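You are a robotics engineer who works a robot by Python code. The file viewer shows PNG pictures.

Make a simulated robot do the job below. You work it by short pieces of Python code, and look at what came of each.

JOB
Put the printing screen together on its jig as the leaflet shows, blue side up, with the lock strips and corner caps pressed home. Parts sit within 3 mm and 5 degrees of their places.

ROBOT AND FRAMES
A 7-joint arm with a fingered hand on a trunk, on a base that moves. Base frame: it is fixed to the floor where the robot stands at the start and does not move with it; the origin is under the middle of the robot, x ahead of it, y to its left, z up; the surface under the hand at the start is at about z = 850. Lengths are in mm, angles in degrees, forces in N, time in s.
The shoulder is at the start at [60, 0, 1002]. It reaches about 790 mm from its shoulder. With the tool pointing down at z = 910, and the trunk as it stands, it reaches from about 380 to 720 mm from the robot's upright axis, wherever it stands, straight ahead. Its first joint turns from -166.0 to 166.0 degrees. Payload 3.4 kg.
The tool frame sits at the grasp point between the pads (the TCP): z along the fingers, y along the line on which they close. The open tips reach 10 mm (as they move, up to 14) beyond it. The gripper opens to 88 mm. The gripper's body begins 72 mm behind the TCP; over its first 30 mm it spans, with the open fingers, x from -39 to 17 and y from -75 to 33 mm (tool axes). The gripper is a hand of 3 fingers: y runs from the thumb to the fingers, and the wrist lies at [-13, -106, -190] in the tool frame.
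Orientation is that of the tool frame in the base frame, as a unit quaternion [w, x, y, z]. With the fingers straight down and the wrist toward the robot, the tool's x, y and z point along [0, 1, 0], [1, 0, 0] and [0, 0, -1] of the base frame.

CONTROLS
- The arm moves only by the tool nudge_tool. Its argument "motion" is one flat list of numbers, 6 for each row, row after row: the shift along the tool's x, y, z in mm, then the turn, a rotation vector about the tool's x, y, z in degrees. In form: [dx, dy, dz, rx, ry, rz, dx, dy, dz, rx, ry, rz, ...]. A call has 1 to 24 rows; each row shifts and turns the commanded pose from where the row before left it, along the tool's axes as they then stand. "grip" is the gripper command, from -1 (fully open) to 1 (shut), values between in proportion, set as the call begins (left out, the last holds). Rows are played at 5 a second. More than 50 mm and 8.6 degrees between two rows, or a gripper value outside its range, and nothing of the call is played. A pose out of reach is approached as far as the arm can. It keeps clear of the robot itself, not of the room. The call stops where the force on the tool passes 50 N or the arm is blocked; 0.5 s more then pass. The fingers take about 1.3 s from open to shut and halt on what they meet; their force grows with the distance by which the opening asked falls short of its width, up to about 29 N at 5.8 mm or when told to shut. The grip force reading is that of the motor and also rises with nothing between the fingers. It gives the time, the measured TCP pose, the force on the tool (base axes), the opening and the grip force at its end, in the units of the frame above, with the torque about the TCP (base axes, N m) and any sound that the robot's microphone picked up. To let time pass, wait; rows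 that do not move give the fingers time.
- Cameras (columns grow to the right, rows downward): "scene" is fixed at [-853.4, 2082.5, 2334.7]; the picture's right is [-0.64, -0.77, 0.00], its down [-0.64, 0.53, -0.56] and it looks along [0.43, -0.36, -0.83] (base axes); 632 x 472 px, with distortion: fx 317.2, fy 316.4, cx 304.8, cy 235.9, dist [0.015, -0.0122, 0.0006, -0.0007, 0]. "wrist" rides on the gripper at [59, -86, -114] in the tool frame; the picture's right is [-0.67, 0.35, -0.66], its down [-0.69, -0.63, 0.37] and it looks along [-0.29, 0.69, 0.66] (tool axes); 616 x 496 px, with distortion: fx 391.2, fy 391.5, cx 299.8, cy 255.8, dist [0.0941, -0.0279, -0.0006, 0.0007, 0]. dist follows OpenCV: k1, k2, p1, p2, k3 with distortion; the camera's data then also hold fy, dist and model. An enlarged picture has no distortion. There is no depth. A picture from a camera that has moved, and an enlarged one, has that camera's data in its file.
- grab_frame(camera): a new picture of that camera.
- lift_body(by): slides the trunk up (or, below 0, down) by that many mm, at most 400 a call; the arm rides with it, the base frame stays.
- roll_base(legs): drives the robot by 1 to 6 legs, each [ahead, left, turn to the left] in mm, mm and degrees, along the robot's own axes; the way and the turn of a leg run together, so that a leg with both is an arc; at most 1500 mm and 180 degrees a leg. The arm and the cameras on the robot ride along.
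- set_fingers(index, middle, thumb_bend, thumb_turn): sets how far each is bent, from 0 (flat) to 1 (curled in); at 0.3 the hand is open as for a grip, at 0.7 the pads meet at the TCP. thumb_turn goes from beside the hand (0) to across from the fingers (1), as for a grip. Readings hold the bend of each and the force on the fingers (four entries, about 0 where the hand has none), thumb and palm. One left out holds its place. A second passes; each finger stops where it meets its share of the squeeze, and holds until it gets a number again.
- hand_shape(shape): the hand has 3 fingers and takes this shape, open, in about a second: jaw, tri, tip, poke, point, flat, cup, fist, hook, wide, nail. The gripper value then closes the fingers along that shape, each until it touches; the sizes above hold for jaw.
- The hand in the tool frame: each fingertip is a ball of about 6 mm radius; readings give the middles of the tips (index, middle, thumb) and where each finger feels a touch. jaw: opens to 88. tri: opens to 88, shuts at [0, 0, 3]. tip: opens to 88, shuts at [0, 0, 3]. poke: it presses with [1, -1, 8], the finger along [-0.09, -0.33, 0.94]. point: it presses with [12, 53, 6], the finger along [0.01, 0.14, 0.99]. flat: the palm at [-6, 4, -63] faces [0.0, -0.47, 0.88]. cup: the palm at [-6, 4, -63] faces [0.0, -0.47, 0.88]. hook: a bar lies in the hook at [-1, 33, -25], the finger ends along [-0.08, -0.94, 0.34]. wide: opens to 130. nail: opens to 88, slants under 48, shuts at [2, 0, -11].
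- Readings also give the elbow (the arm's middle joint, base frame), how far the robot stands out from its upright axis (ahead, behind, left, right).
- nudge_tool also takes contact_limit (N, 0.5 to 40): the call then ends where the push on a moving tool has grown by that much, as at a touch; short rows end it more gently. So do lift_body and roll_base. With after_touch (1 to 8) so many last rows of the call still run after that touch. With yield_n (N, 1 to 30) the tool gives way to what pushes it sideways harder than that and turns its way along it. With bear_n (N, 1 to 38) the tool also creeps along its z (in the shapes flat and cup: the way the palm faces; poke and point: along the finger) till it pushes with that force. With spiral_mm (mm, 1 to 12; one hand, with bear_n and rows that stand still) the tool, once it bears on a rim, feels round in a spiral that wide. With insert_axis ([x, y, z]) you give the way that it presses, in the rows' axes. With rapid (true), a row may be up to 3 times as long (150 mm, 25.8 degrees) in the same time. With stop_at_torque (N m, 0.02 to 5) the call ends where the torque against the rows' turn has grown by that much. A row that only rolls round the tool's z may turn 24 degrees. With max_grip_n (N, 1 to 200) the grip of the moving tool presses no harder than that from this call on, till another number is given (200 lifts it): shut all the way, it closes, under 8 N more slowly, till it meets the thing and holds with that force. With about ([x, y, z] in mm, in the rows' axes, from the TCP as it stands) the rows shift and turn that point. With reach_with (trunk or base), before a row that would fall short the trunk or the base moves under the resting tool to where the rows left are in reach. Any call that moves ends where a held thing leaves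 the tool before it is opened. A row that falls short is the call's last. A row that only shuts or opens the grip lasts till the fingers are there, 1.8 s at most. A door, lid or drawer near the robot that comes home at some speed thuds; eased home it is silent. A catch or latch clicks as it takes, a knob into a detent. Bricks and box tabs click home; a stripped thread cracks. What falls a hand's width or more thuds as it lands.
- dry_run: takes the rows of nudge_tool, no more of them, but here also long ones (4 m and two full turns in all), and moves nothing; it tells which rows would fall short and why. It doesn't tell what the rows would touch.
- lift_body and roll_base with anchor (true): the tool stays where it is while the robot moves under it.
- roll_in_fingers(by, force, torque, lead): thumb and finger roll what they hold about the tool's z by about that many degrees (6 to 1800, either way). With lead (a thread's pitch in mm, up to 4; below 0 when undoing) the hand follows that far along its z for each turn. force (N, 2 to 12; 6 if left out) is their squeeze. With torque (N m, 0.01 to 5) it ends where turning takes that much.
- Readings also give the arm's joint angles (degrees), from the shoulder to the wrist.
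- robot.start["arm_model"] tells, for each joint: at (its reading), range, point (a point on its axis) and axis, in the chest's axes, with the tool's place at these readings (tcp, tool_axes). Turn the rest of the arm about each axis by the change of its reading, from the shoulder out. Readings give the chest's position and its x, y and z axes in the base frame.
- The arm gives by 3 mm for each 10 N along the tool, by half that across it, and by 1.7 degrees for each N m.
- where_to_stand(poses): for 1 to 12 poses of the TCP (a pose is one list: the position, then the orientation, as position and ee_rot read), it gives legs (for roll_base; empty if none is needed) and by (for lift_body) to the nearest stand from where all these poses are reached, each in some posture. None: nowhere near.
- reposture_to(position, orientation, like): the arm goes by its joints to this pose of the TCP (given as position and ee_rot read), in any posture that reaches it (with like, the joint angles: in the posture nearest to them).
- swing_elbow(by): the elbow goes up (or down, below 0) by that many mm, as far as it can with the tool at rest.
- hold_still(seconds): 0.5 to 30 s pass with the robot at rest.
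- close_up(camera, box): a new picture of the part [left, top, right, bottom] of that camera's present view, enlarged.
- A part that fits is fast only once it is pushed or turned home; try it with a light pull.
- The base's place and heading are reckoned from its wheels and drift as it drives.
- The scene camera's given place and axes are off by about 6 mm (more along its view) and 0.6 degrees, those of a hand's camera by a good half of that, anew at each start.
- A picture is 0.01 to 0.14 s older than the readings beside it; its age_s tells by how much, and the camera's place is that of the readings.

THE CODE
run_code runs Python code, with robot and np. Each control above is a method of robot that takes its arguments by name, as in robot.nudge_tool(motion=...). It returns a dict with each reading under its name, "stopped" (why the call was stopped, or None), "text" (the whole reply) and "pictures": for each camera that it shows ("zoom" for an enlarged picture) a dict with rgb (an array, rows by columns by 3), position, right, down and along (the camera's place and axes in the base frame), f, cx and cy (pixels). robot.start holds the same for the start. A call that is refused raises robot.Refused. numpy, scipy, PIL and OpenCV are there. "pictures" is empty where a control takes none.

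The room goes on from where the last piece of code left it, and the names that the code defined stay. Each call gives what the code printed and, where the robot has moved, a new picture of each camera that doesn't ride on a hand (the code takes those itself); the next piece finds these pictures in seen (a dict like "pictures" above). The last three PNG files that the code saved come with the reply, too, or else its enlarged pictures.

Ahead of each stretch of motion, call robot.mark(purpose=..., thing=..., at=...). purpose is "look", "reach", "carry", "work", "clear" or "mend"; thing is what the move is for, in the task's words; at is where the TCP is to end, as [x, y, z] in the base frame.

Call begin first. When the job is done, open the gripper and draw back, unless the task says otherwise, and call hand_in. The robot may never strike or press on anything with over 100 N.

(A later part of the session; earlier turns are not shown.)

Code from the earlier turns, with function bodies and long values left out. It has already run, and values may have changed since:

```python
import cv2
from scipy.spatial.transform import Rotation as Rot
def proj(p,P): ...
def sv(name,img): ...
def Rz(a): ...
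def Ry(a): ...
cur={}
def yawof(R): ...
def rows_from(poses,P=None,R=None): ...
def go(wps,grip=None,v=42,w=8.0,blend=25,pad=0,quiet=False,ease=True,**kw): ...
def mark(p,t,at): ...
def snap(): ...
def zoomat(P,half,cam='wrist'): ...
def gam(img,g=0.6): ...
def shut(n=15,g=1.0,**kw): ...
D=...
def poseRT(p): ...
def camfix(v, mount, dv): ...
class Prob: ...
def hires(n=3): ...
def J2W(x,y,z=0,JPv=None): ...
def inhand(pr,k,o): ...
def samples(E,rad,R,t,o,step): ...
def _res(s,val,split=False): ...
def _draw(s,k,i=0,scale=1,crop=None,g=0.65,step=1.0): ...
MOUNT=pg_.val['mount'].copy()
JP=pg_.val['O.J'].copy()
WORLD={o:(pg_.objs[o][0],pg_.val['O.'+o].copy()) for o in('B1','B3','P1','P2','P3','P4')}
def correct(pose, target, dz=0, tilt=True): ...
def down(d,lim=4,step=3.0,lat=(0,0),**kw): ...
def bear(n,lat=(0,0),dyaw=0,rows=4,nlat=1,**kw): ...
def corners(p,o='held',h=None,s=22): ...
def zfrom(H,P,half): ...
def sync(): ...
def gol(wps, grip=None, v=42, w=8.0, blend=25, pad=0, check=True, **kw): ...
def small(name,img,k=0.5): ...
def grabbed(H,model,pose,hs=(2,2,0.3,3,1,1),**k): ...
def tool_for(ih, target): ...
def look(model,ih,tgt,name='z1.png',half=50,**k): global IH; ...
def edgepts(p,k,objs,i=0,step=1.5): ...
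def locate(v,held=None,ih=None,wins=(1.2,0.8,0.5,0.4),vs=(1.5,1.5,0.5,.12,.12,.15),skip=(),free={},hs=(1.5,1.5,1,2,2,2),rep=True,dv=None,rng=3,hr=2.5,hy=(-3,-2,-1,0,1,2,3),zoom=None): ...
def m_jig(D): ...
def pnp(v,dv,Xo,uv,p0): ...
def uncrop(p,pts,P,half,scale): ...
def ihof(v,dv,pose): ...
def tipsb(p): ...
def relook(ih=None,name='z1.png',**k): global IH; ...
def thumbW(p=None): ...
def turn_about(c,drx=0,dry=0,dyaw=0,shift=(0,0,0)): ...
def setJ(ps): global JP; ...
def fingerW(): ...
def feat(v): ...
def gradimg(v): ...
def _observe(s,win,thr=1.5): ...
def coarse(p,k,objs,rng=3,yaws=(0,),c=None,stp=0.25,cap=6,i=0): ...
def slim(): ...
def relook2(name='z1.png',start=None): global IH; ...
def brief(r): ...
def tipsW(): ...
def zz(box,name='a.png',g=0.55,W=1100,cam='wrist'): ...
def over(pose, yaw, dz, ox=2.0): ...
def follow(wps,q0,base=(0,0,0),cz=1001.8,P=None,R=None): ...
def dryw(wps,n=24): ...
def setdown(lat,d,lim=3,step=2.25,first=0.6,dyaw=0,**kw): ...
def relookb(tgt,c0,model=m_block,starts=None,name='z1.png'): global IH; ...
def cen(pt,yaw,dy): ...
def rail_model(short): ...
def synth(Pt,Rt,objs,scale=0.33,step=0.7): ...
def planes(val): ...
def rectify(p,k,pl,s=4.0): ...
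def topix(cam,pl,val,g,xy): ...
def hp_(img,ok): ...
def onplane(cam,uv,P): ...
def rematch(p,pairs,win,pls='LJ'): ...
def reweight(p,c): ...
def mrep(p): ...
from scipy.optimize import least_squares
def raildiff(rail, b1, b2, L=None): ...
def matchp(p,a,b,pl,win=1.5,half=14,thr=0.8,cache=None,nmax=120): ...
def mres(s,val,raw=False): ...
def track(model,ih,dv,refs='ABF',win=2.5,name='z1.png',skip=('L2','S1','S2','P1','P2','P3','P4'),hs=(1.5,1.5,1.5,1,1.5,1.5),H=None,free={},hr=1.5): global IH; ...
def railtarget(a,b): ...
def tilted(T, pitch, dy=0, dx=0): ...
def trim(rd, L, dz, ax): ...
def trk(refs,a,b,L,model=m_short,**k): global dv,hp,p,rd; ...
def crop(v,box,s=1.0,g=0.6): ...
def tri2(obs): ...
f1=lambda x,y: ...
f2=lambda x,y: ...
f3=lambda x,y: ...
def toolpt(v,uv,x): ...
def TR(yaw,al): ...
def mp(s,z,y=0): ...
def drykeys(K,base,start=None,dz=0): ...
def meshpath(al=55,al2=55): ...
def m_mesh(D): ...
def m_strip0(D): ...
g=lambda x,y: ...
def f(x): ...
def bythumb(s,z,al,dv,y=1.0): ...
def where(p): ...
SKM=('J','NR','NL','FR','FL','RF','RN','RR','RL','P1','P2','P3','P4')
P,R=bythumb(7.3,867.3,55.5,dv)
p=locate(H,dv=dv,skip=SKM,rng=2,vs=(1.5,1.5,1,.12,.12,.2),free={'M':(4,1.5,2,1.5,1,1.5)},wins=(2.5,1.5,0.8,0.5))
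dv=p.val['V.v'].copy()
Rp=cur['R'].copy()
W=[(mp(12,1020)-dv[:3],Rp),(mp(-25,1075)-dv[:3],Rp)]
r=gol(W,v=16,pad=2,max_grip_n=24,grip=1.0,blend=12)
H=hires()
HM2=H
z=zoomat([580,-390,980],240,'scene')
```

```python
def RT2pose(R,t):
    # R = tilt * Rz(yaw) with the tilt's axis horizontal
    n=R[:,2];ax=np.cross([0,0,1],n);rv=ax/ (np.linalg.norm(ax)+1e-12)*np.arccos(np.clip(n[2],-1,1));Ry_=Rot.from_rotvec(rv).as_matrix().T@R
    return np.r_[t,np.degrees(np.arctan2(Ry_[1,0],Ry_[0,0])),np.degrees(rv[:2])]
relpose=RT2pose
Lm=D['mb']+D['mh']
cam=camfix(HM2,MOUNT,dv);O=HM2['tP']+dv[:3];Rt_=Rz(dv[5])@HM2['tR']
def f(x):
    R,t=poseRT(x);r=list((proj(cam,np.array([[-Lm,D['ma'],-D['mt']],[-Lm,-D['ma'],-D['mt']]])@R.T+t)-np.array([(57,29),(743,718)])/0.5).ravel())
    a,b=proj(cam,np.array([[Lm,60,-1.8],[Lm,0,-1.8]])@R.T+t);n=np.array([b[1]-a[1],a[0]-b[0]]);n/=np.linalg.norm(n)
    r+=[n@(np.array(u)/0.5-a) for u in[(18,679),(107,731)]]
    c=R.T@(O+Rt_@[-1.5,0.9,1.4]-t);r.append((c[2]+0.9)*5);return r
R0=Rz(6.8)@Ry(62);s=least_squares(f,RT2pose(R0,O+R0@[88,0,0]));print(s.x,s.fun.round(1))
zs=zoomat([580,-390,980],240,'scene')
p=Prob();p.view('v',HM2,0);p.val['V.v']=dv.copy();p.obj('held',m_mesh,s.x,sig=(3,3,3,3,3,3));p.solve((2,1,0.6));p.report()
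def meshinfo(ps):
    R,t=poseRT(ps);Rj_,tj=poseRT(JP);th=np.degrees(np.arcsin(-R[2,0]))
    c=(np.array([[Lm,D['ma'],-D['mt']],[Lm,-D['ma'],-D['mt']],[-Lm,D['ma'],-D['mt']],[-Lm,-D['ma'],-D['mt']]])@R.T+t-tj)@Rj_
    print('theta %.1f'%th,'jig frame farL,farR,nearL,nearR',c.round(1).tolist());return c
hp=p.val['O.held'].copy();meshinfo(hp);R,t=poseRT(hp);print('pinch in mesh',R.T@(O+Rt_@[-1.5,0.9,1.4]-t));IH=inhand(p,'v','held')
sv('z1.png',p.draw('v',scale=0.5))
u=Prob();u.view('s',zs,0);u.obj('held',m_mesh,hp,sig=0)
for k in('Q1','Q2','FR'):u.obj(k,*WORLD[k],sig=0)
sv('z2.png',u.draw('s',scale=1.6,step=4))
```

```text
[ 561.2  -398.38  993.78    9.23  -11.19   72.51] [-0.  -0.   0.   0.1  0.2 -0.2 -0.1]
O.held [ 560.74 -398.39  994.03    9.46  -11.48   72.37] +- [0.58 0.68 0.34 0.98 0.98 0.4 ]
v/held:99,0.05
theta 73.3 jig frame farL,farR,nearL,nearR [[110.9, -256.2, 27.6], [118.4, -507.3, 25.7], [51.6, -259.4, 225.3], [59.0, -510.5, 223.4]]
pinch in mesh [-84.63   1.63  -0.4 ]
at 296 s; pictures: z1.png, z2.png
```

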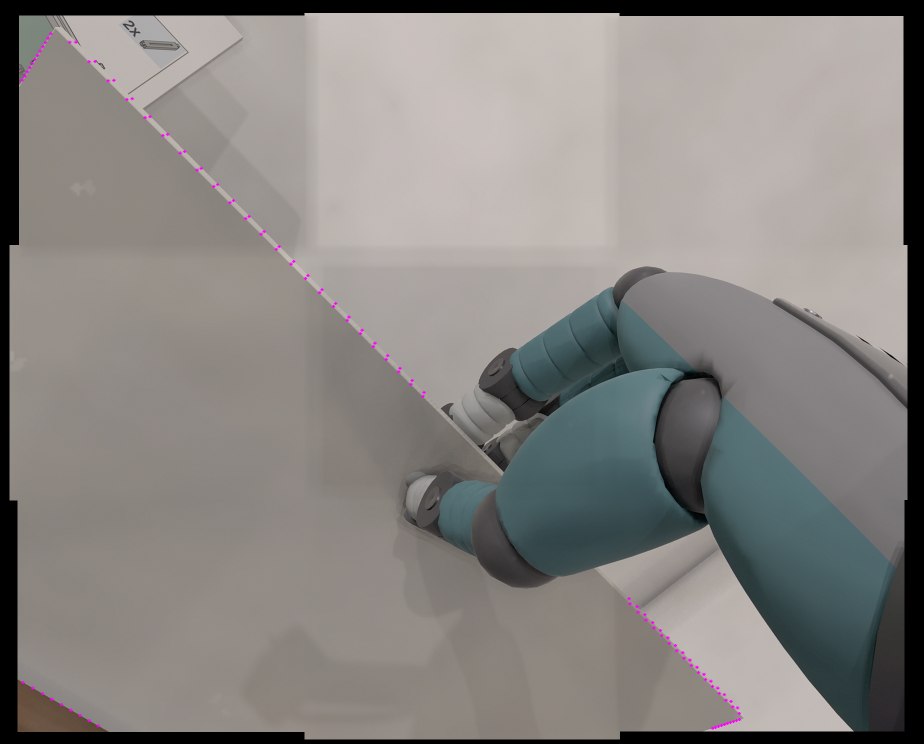

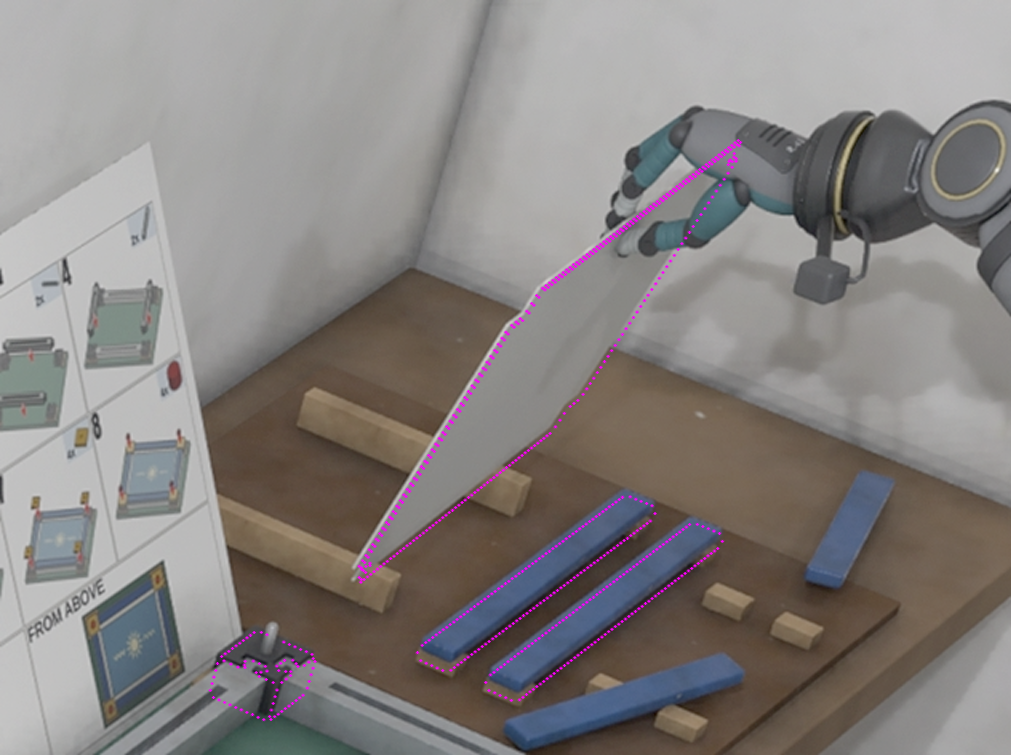

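```python
dvM=dv.copy()
def jp(x,y,z,al,dyaw=0): return J2W(x,y,z)-dvM[:3],TR(JP[3]-dvM[5]-2.0+dyaw,al)
W=[jp(-25,-375,226,38),jp(-20,-100,226,35),jp(-8,2,215,35),jp(0,2,197,35)]
K=[jp(110-187*np.cos(np.radians(th)),2,22+187*np.sin(np.radians(th)),al) for th,al in[(54,35),(40,38),(25,45),(12,52)]]+[jp(-84,2,42,57),jp(-95,2,45,85)]
Pc,Rc=sync();t=robot.dry_run(motion=rows_from(W+K,Pc,Rc))['text'].split('\nfingertips')[0];print(t)
if t.startswith('every'):
    r=gol(W,v=26,w=5,pad=3,blend=20);brief(r)
    H=hires()
    sv('z1.png',cv2.resize(gam(H['rgb'],0.7),None,fx=0.5,fy=0.5,interpolation=cv2.INTER_AREA))
    zs=zoomat(J2W(30,0,80),200,'scene');sv('z2.png',cv2.resize(gam(zs['rgb'],0.7),None,fx=1.8,fy=1.8,interpolation=cv2.INTER_CUBIC))
```

```text
every row is in reach
t 300.4 P [421.7, -32.8, 1066.9] yaw 4.86 tilt [  4.59 -54.5 ] F [-0.5, -0.1, 0.2] T [-0.02, 0.01, 0.0] w 3.4 gf 24.2 stop: None
   | mean force: [-0.17, -0.3, -0.93]
   | touch: [[4.8, 0.6, 2.0], [-9.7, 2.0, -0.3], [0.1, -2.0, 2.5]]
   | joints allow a turn about the tool's z of: [140.0, -340.0]
   aim [ 422.7   -34.78 1065.99] rows 23 joints [105.6, -1.0, 121.7, 124.1, 16.7, -37.4, -12.8]
t 300.4 F [-0.5, -0.1, 0.2] T [-0.02, 0.01, 0.0] ff [12.6, 7.9] 20.9 bend [0.71, 0.71, 0.69, 1.0] tips [[4.9, 3.8, 3.4], [-9.4, 5.2, 0.5], [0.1, -3.5, 0.9]] touch [[4.8, 0.6, 2.0], [-9.7, 2.0, -0.3], [0.1, -2.0, 2.5]] None
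at 300 s; pictures: scene, z1.png, z2.png
```

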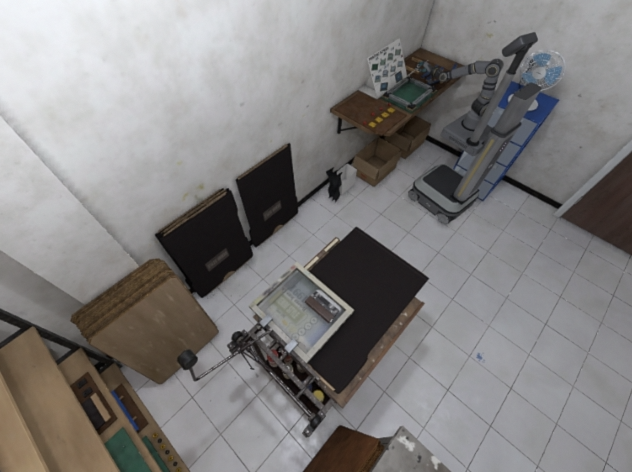

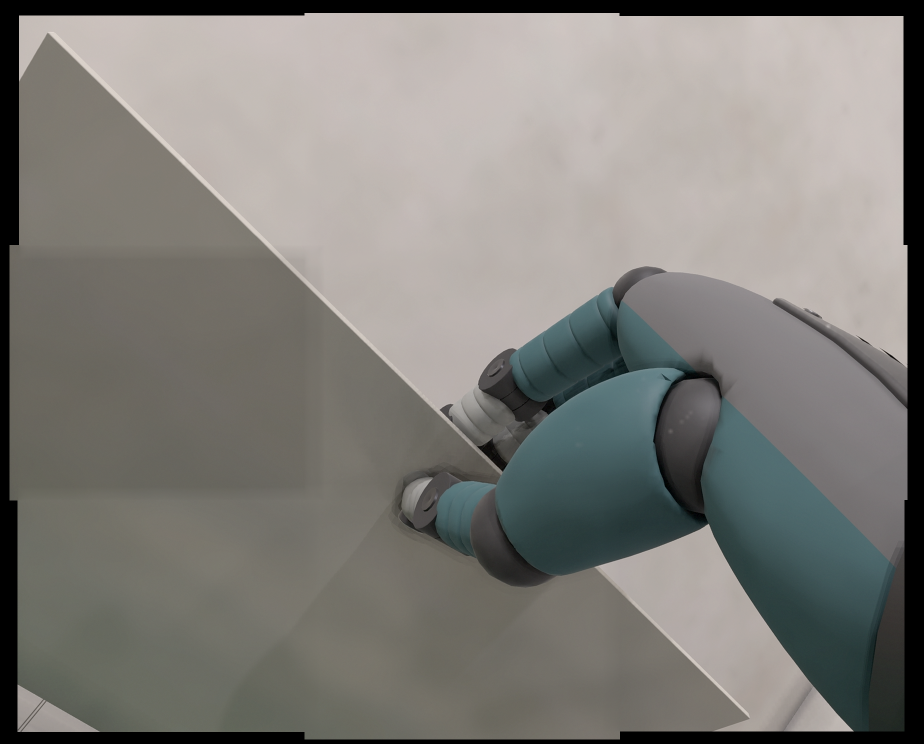

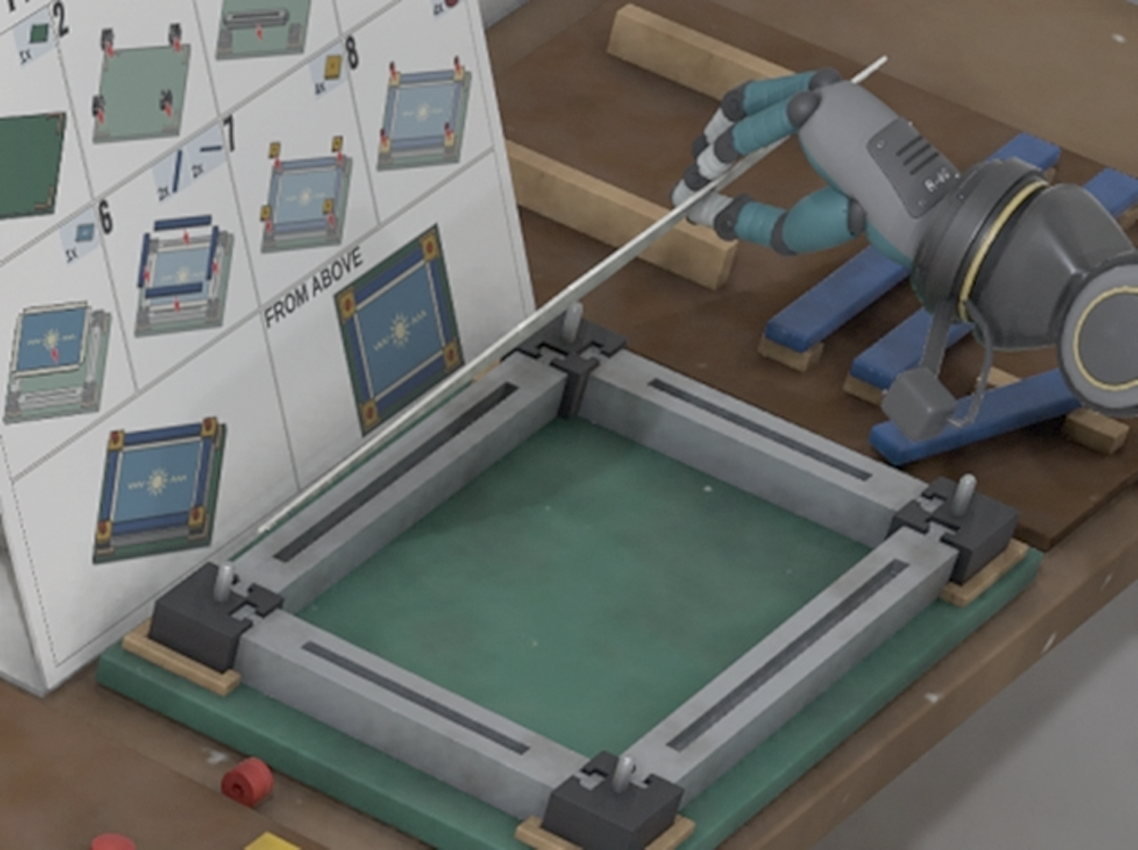

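```python
DR=dict(P0=np.array([578,-399,885.]),t=np.array([2.0,7.1,-0.6]),yaw=0.6)
def dvat(P): return np.r_[DR['t']+Rz(DR['yaw'])@(np.array(P)-DR['P0'])-(np.array(P)-DR['P0']),0,0,DR['yaw']]
FRM=('J','NR','NL','FR','FL','RF','RN','RR','RL')
def meshlook(H,zs,start=None,wins=(2.5,1.5,1,0.6),hs=(3,3,3,3,3,3),scene=True):
    global IH,dv
    d0=dvat(H['tP']);p=Prob();p.view('v',H,(1.2,1.2,0.7,.12,.12,.15));p.val['V.v']=d0.copy();p.pri['V.v']=d0.copy()
    if start is None:
        c=camfix(H,MOUNT,d0);C=np.stack([c['right'],c['down'],c['along']],1);start=RT2pose(C@IH[0],c['position']+C@IH[1])
    p.obj('held',m_mesh,start,sig=hs)
    for k in FRM:p.obj(k,*WORLD[k],sig=0)
    p.solve(wins)
    if scene:
        u=Prob();u.view('s',zs,(5,5,5,.01,.01,.01))
        for k in FRM:u.obj(k,*WORLD[k],sig=0)
        u.obj('held',m_mesh,p.val['O.held'],sig=0);u.objs['held']=(lambda D_:(np.zeros((0,4,3)),)+m_mesh(D_)[1:],None,None)
        u.solve((5,3,2));p.view('s',zs,(0.3,0.3,0.3,.01,.01,.01));p.val['V.s']=u.val['V.s'].copy();p.pri['V.s']=u.val['V.s'].copy()
        p.solve((1,0.6))
    p.report(('V.','O.held'));hp=p.val['O.held'].copy();c=meshinfo(hp);IH=inhand(p,'v','held');dv=p.val['V.v'].copy()
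    R,t=poseRT(hp);O=H['tP']+dv[:3];print('TCP jig',(Rz(-JP[3])@(O-JP[:3])).round(1),'tips in mesh',((np.array(cur['r']['fingertips'])@(Rz(dv[5])@H['tR']).T+O-t)@R).round(1).tolist())
    sv('z1.png',p.draw('v',scale=0.5))
    if scene:sv('z2.png',p.draw('s',scale=1.9,step=5))
    return p,hp,c
p,hp,c=meshlook(H,zs)
```

```text
V.v [-1.46  5.72 -0.56 -0.04  0.13  0.66] +- [0.54 1.09 0.62 0.12 0.07 0.14]
O.held [471.83 -24.31 997.7    6.89  -7.32  53.39] +- [0.49 1.12 0.62 0.15 0.03 0.04]
V.s [-5.42  5.83  1.47  0.06  0.04 -0.08] +- [0.12 0.2  0.14 0.01 0.01 0.01]
v/held:88,0.10 s/held:411,0.57 s/J:190,0.50 s/NR:158,0.36 s/NL:140,0.81 s/FR:144,0.30 s/FL:138,0.52 s/RF:321,0.18 s/RN:325,0.15 s/RR:334,0.18 s/RL:331,0.28
theta 53.9 jig frame farL,farR,nearL,nearR [[106.7, 123.5, 43.6], [106.0, -127.7, 46.9], [-14.9, 126.0, 210.4], [-15.7, -125.2, 213.6]]
TCP jig [ -4.7   3.  198.5] tips in mesh [[-84.0, 7.6, 3.6], [-87.3, -6.7, 3.6], [-84.1, 3.0, -4.2]]
at 300 s; pictures: z1.png, z2.png
```

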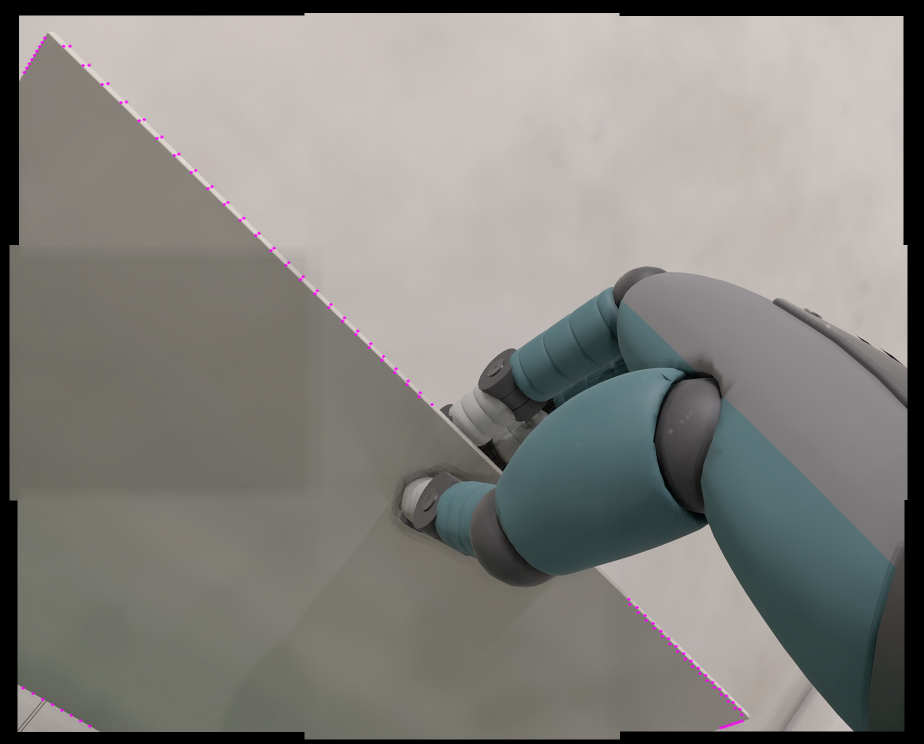

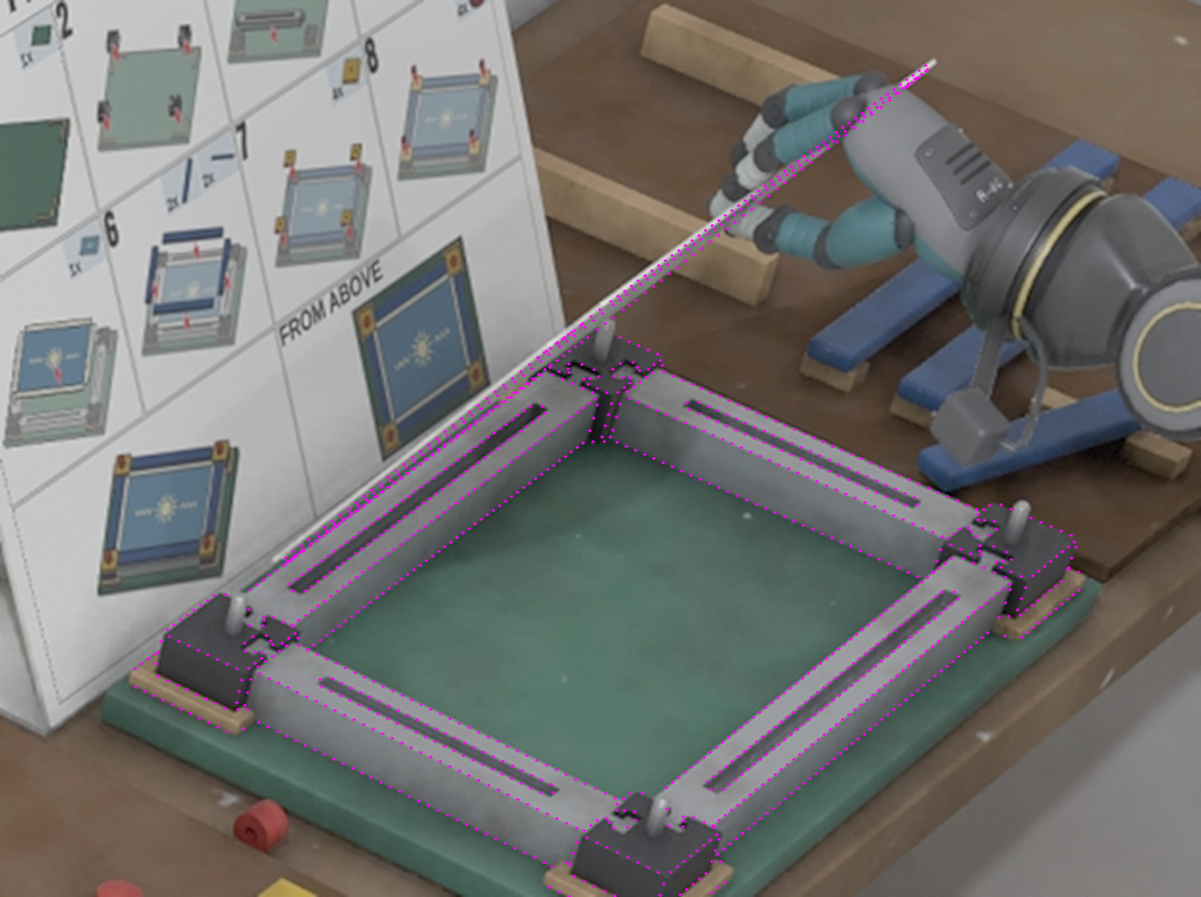

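```python
def jq(x,y,z,al,dyaw=0):
    X=J2W(x,y,z);d=dvat(X);return X-d[:3],TR(JP[3]-d[5]+YO+dyaw,al)
YO=yawof(cur['R'])+DR['yaw']-JP[3];print(YO)
def arc(th,al,L,xf,y=4.0): return jq(xf-L*np.cos(np.radians(th)),y,22.5+L*np.sin(np.radians(th)),al)
W=[arc(54,35,188.7,109),arc(47,36,188.4,108.5),arc(40,38,188,108),arc(32,42,187,107.5),arc(25,46,186,107)]
r=go(W,v=14,w=3,pad=2,blend=6,max_grip_n=12,grip=1.0,contact_limit=8);brief(r)
H=hires();zs=zoomat(J2W(0,0,50),190,'scene')
O=H['tP']+dvat(H['tP'])[:3];oj=Rz(-JP[3])@(O-JP[:3]);th=np.degrees(np.arcsin((oj[2]-22.5)/186));R0=Rz(JP[3])@Ry(th)
sv('z3.png',cv2.resize(gam(H['rgb'],0.7),None,fx=0.5,fy=0.5,interpolation=cv2.INTER_AREA))
p,hp,c=meshlook(H,zs,start=RT2pose(R0,O+R0@[83,-3,0.5]),wins=(4,2.5,1.5,1,0.6))
```

```text
-1.9773014099631725
t 306.3 P [366.9, -39.3, 968.4] yaw 4.86 tilt [  3.88 -44.4 ] F [-0.9, 0.1, 1.6] T [-0.04, -0.18, -0.01] w 3.4 gf 12.3 stop: None
   | mean force: [-0.67, 0.22, 0.75]
   | touch: [[4.1, 0.0, 3.5], [-13.3, 0.8, 5.6], [0.1, -3.7, -1.6]]
   | joints allow a turn about the tool's z of: [140.0, -350.0]
t 306.3 F [-0.9, 0.1, 1.6] T [-0.04, -0.18, -0.01] ff [7.3, 5.2] 11.7 bend [0.71, 0.72, 0.68, 1.0] tips [[3.8, 2.8, 2.3], [-10.4, 3.8, -0.3], [-0.8, -8.6, 1.8]] touch [[4.1, 0.0, 3.5], [-13.3, 0.8, 5.6], [0.1, -3.7, -1.6]] None
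V.v [-0.96  4.14 -1.   -0.02 -0.1   0.49] +- [0.21 0.44 0.16 0.04 0.06 0.11]
O.held [441.12 -33.81 931.37   9.48  -3.27  23.36] +- [0.22 0.28 0.16 0.11 0.03 0.05]
V.s [-4.43  4.77  0.94  0.05  0.02 -0.05] +- [0.13 0.21 0.15 0.01 0.01 0.01]
v/held:138,0.08 v/FR:83,0.19 v/FL:35,0.20 v/RF:214,0.11 v/RR:119,0.07 v/RL:5,0.20 s/held:308,0.74 s/J:277,0.73 s/NR:130,0.47 s/NL:139,0.75 s/FR:85,0.39 s/FL:129,0.39 s/RF:96,0.42 s/RN:328,0.14 s/RR:69,0.43 s/RL:331,0.34
theta 23.6 jig frame farL,farR,nearL,nearR [[104.9, 122.8, 21.8], [113.3, -128.2, 19.1], [-84.1, 115.6, 104.3], [-75.8, -135.4, 101.7]]
TCP jig [-59.2   2.1  99.3] tips in mesh [[-78.9, 14.8, 5.0], [-81.9, 0.7, 6.6], [-83.9, 10.7, -5.5]]
at 306 s; pictures: scene, z3.png, z1.png, z2.png
```

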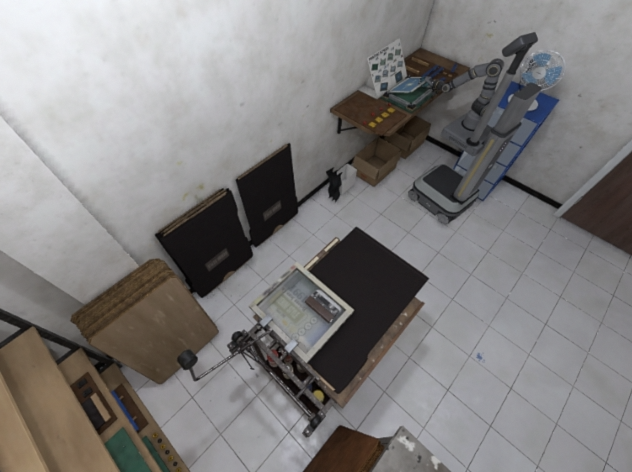

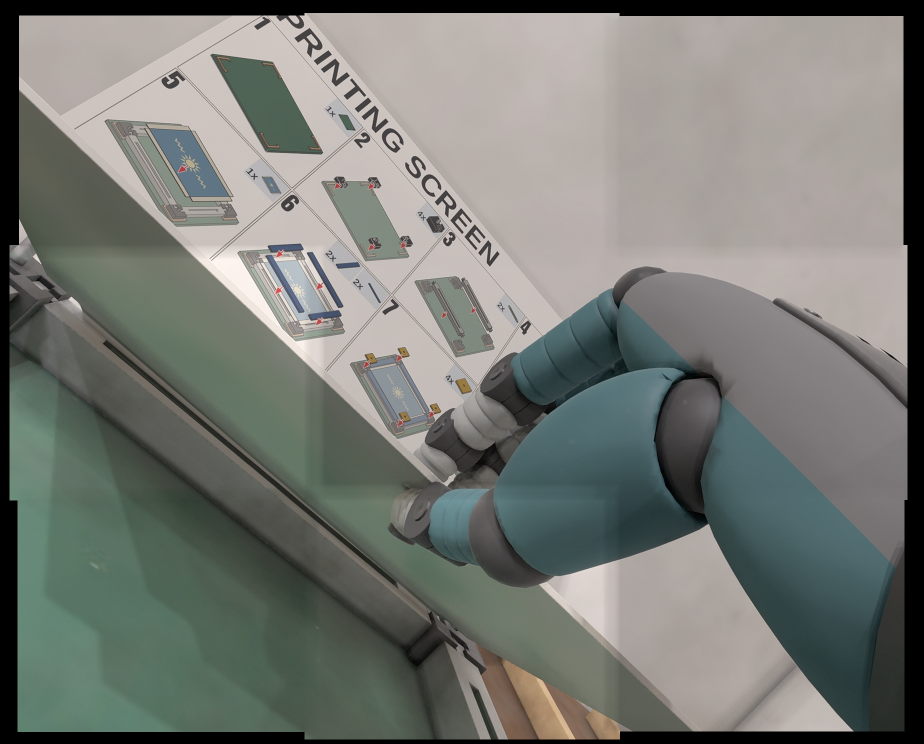

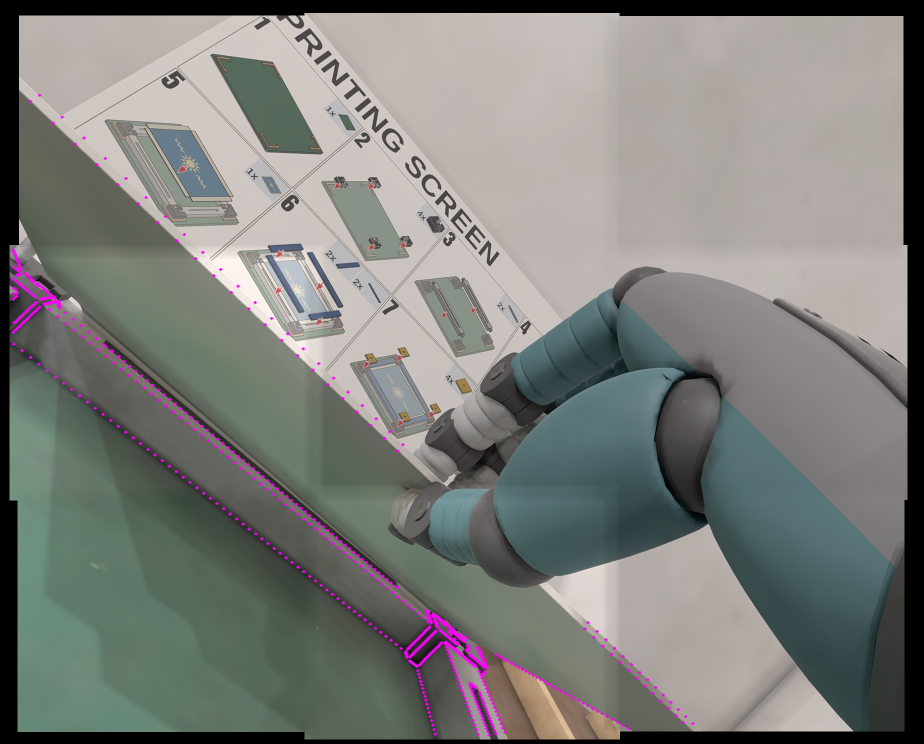

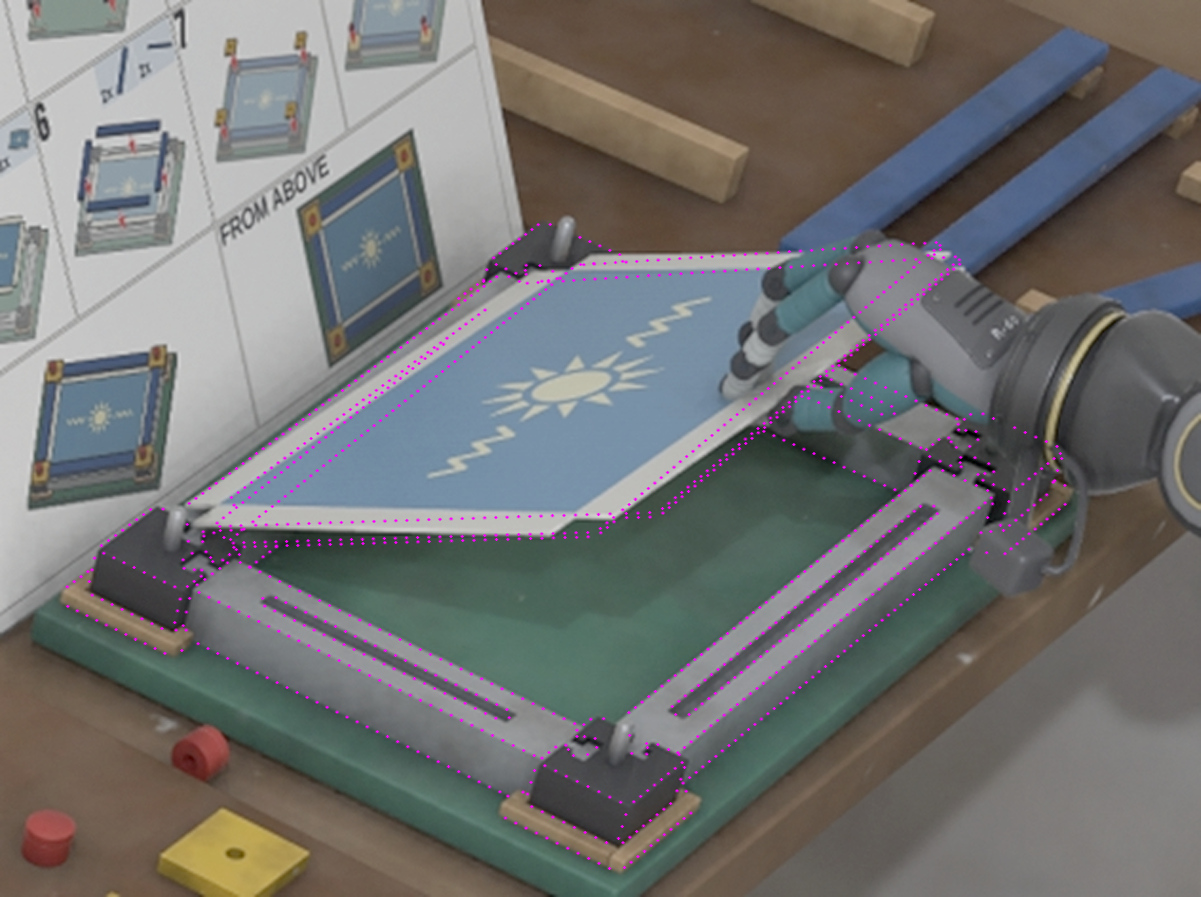

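```python
cs=p.cam('s',zs,p.val);a,b,h=D['ma'],D['mb'],D['mh']
Xo=np.array([(b+h,a,0),(b,a+h,0),(b,a,0),(-b,a+h,0),(-b,a,0),(-b-h,a,0),(0,0,0),(b,-a,0),(b,-a-h,0)],float)
uv=(np.array([(188,500),(193,524),(221,503),(552,534),(572,517),(613,516),(573,385),(566,267),(591,255)])+0.5)/1.9-0.5
def f(x):
    R,t=poseRT(x);c=R.T@(O-t);far=np.array([[Lm,a,-1.8],[Lm,-a,-1.8]])@R.T+t
    return np.r_[(proj(cs,Xo@R.T+t)-uv).ravel(),(c[2]-0)/1.0,(far[:,2]-890)/1.0]
s=least_squares(f,hp);print(s.x,s.fun.round(1));meshinfo(s.x)
p,hp,c=meshlook(H,zs,start=s.x,wins=(2,1.2,0.8,0.6))
```

```text
[447.65 -31.65 931.65   5.21  -2.29  22.07] [ 0.1  1.7  2.3 -1.4  0.7  0.7 -1.9 -0.7  0.9 -1.2 -0.7 -0.1 -1.6  0.8  0.4  0.9 -0.7 -1.1  2.4  0.4  1.6]
theta 22.2 jig frame farL,farR,nearL,nearR [[121.6, 116.7, 22.4], [112.1, -134.3, 23.6], [-69.4, 124.3, 100.4], [-78.9, -126.7, 101.5]]
V.v [-1.1   4.05 -1.28 -0.02 -0.2   0.5 ] +- [0.18 0.41 0.11 0.04 0.04 0.1 ]
O.held [448.95 -30.96 930.52   5.16  -1.95  22.28] +- [0.12 0.22 0.09 0.07 0.03 0.03]
V.s [-4.5   4.91  1.01  0.05  0.02 -0.05] +- [0.13 0.21 0.15 0.01 0.01 0.01]
v/held:185,0.04 v/FR:88,0.15 v/FL:56,0.11 v/RF:291,0.08 v/RR:120,0.07 v/RL:5,0.18 s/held:566,0.63 s/J:277,0.72 s/NR:130,0.47 s/NL:139,0.75 s/FR:77,0.37 s/FL:133,0.41 s/RF:73,0.37 s/RN:328,0.14 s/RR:79,0.45 s/RL:331,0.32
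theta 22.4 jig frame farL,farR,nearL,nearR [[123.1, 117.3, 21.7], [113.1, -133.7, 21.4], [-67.6, 124.8, 100.3], [-77.7, -126.2, 100.0]]
TCP jig [-59.4   2.   99. ] tips in mesh [[-87.4, 7.0, 3.9], [-89.4, -7.2, 5.8], [-92.3, 2.4, -6.4]]
at 306 s; pictures: z1.png, z2.png
```

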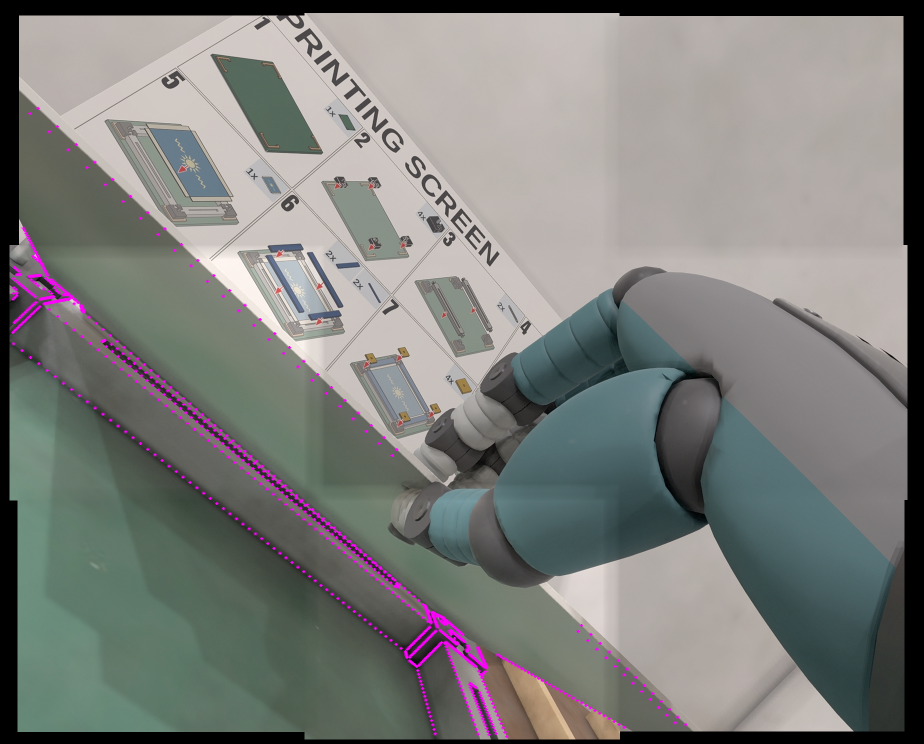

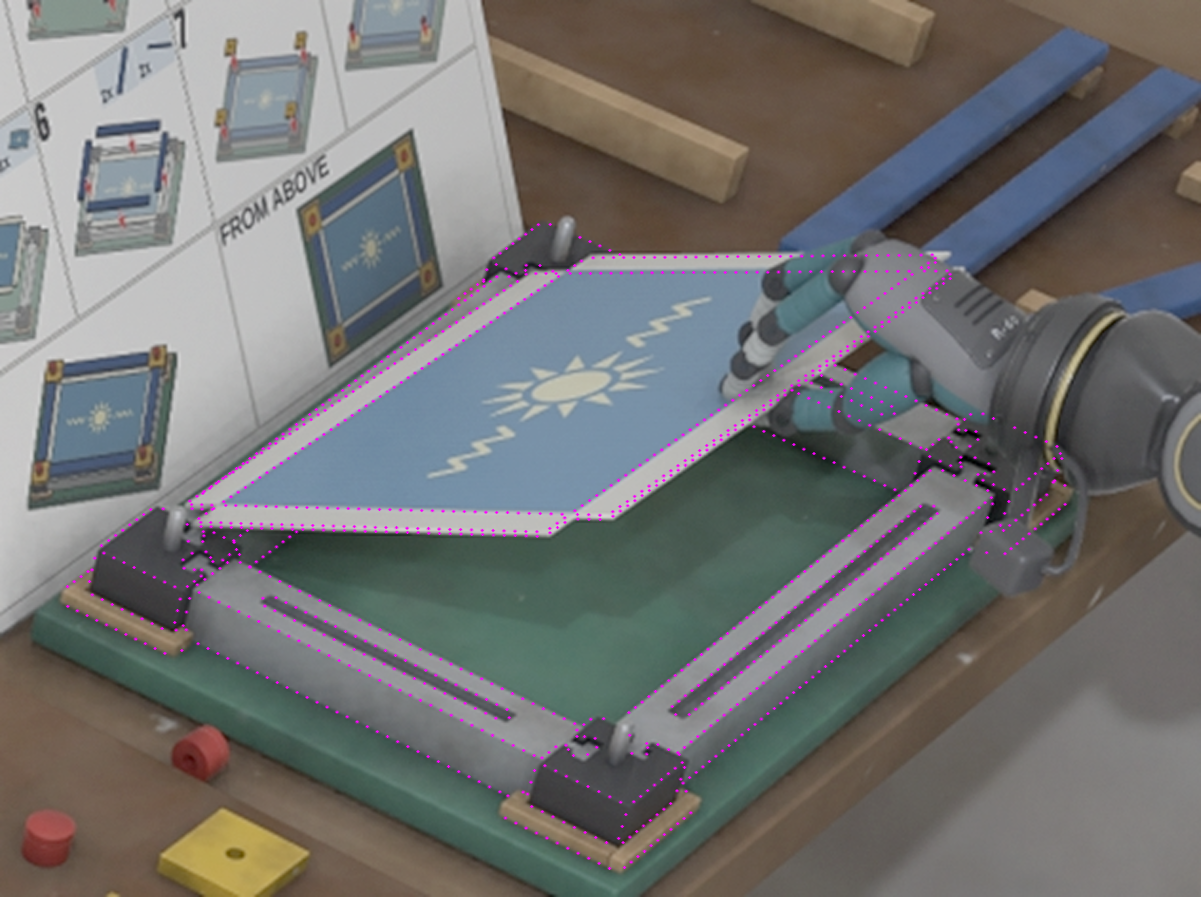

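```python
zz([255,375,355,470],'z1.png',g=0.5,W=1000);zz([0,135,90,235],'z2.png',g=0.5,W=900)
z=zoomat(J2W(105,-140,25),45,'scene');z2=zoomat(J2W(105,140,25),45,'scene')
sv('z3.png',cv2.resize(np.hstack([gam(z2['rgb'],0.7),gam(z['rgb'],0.7)]),None,fx=1.2,fy=1.2,interpolation=cv2.INTER_CUBIC))
```

```text
at 306 s; pictures: z1.png, z2.png, z3.png
```

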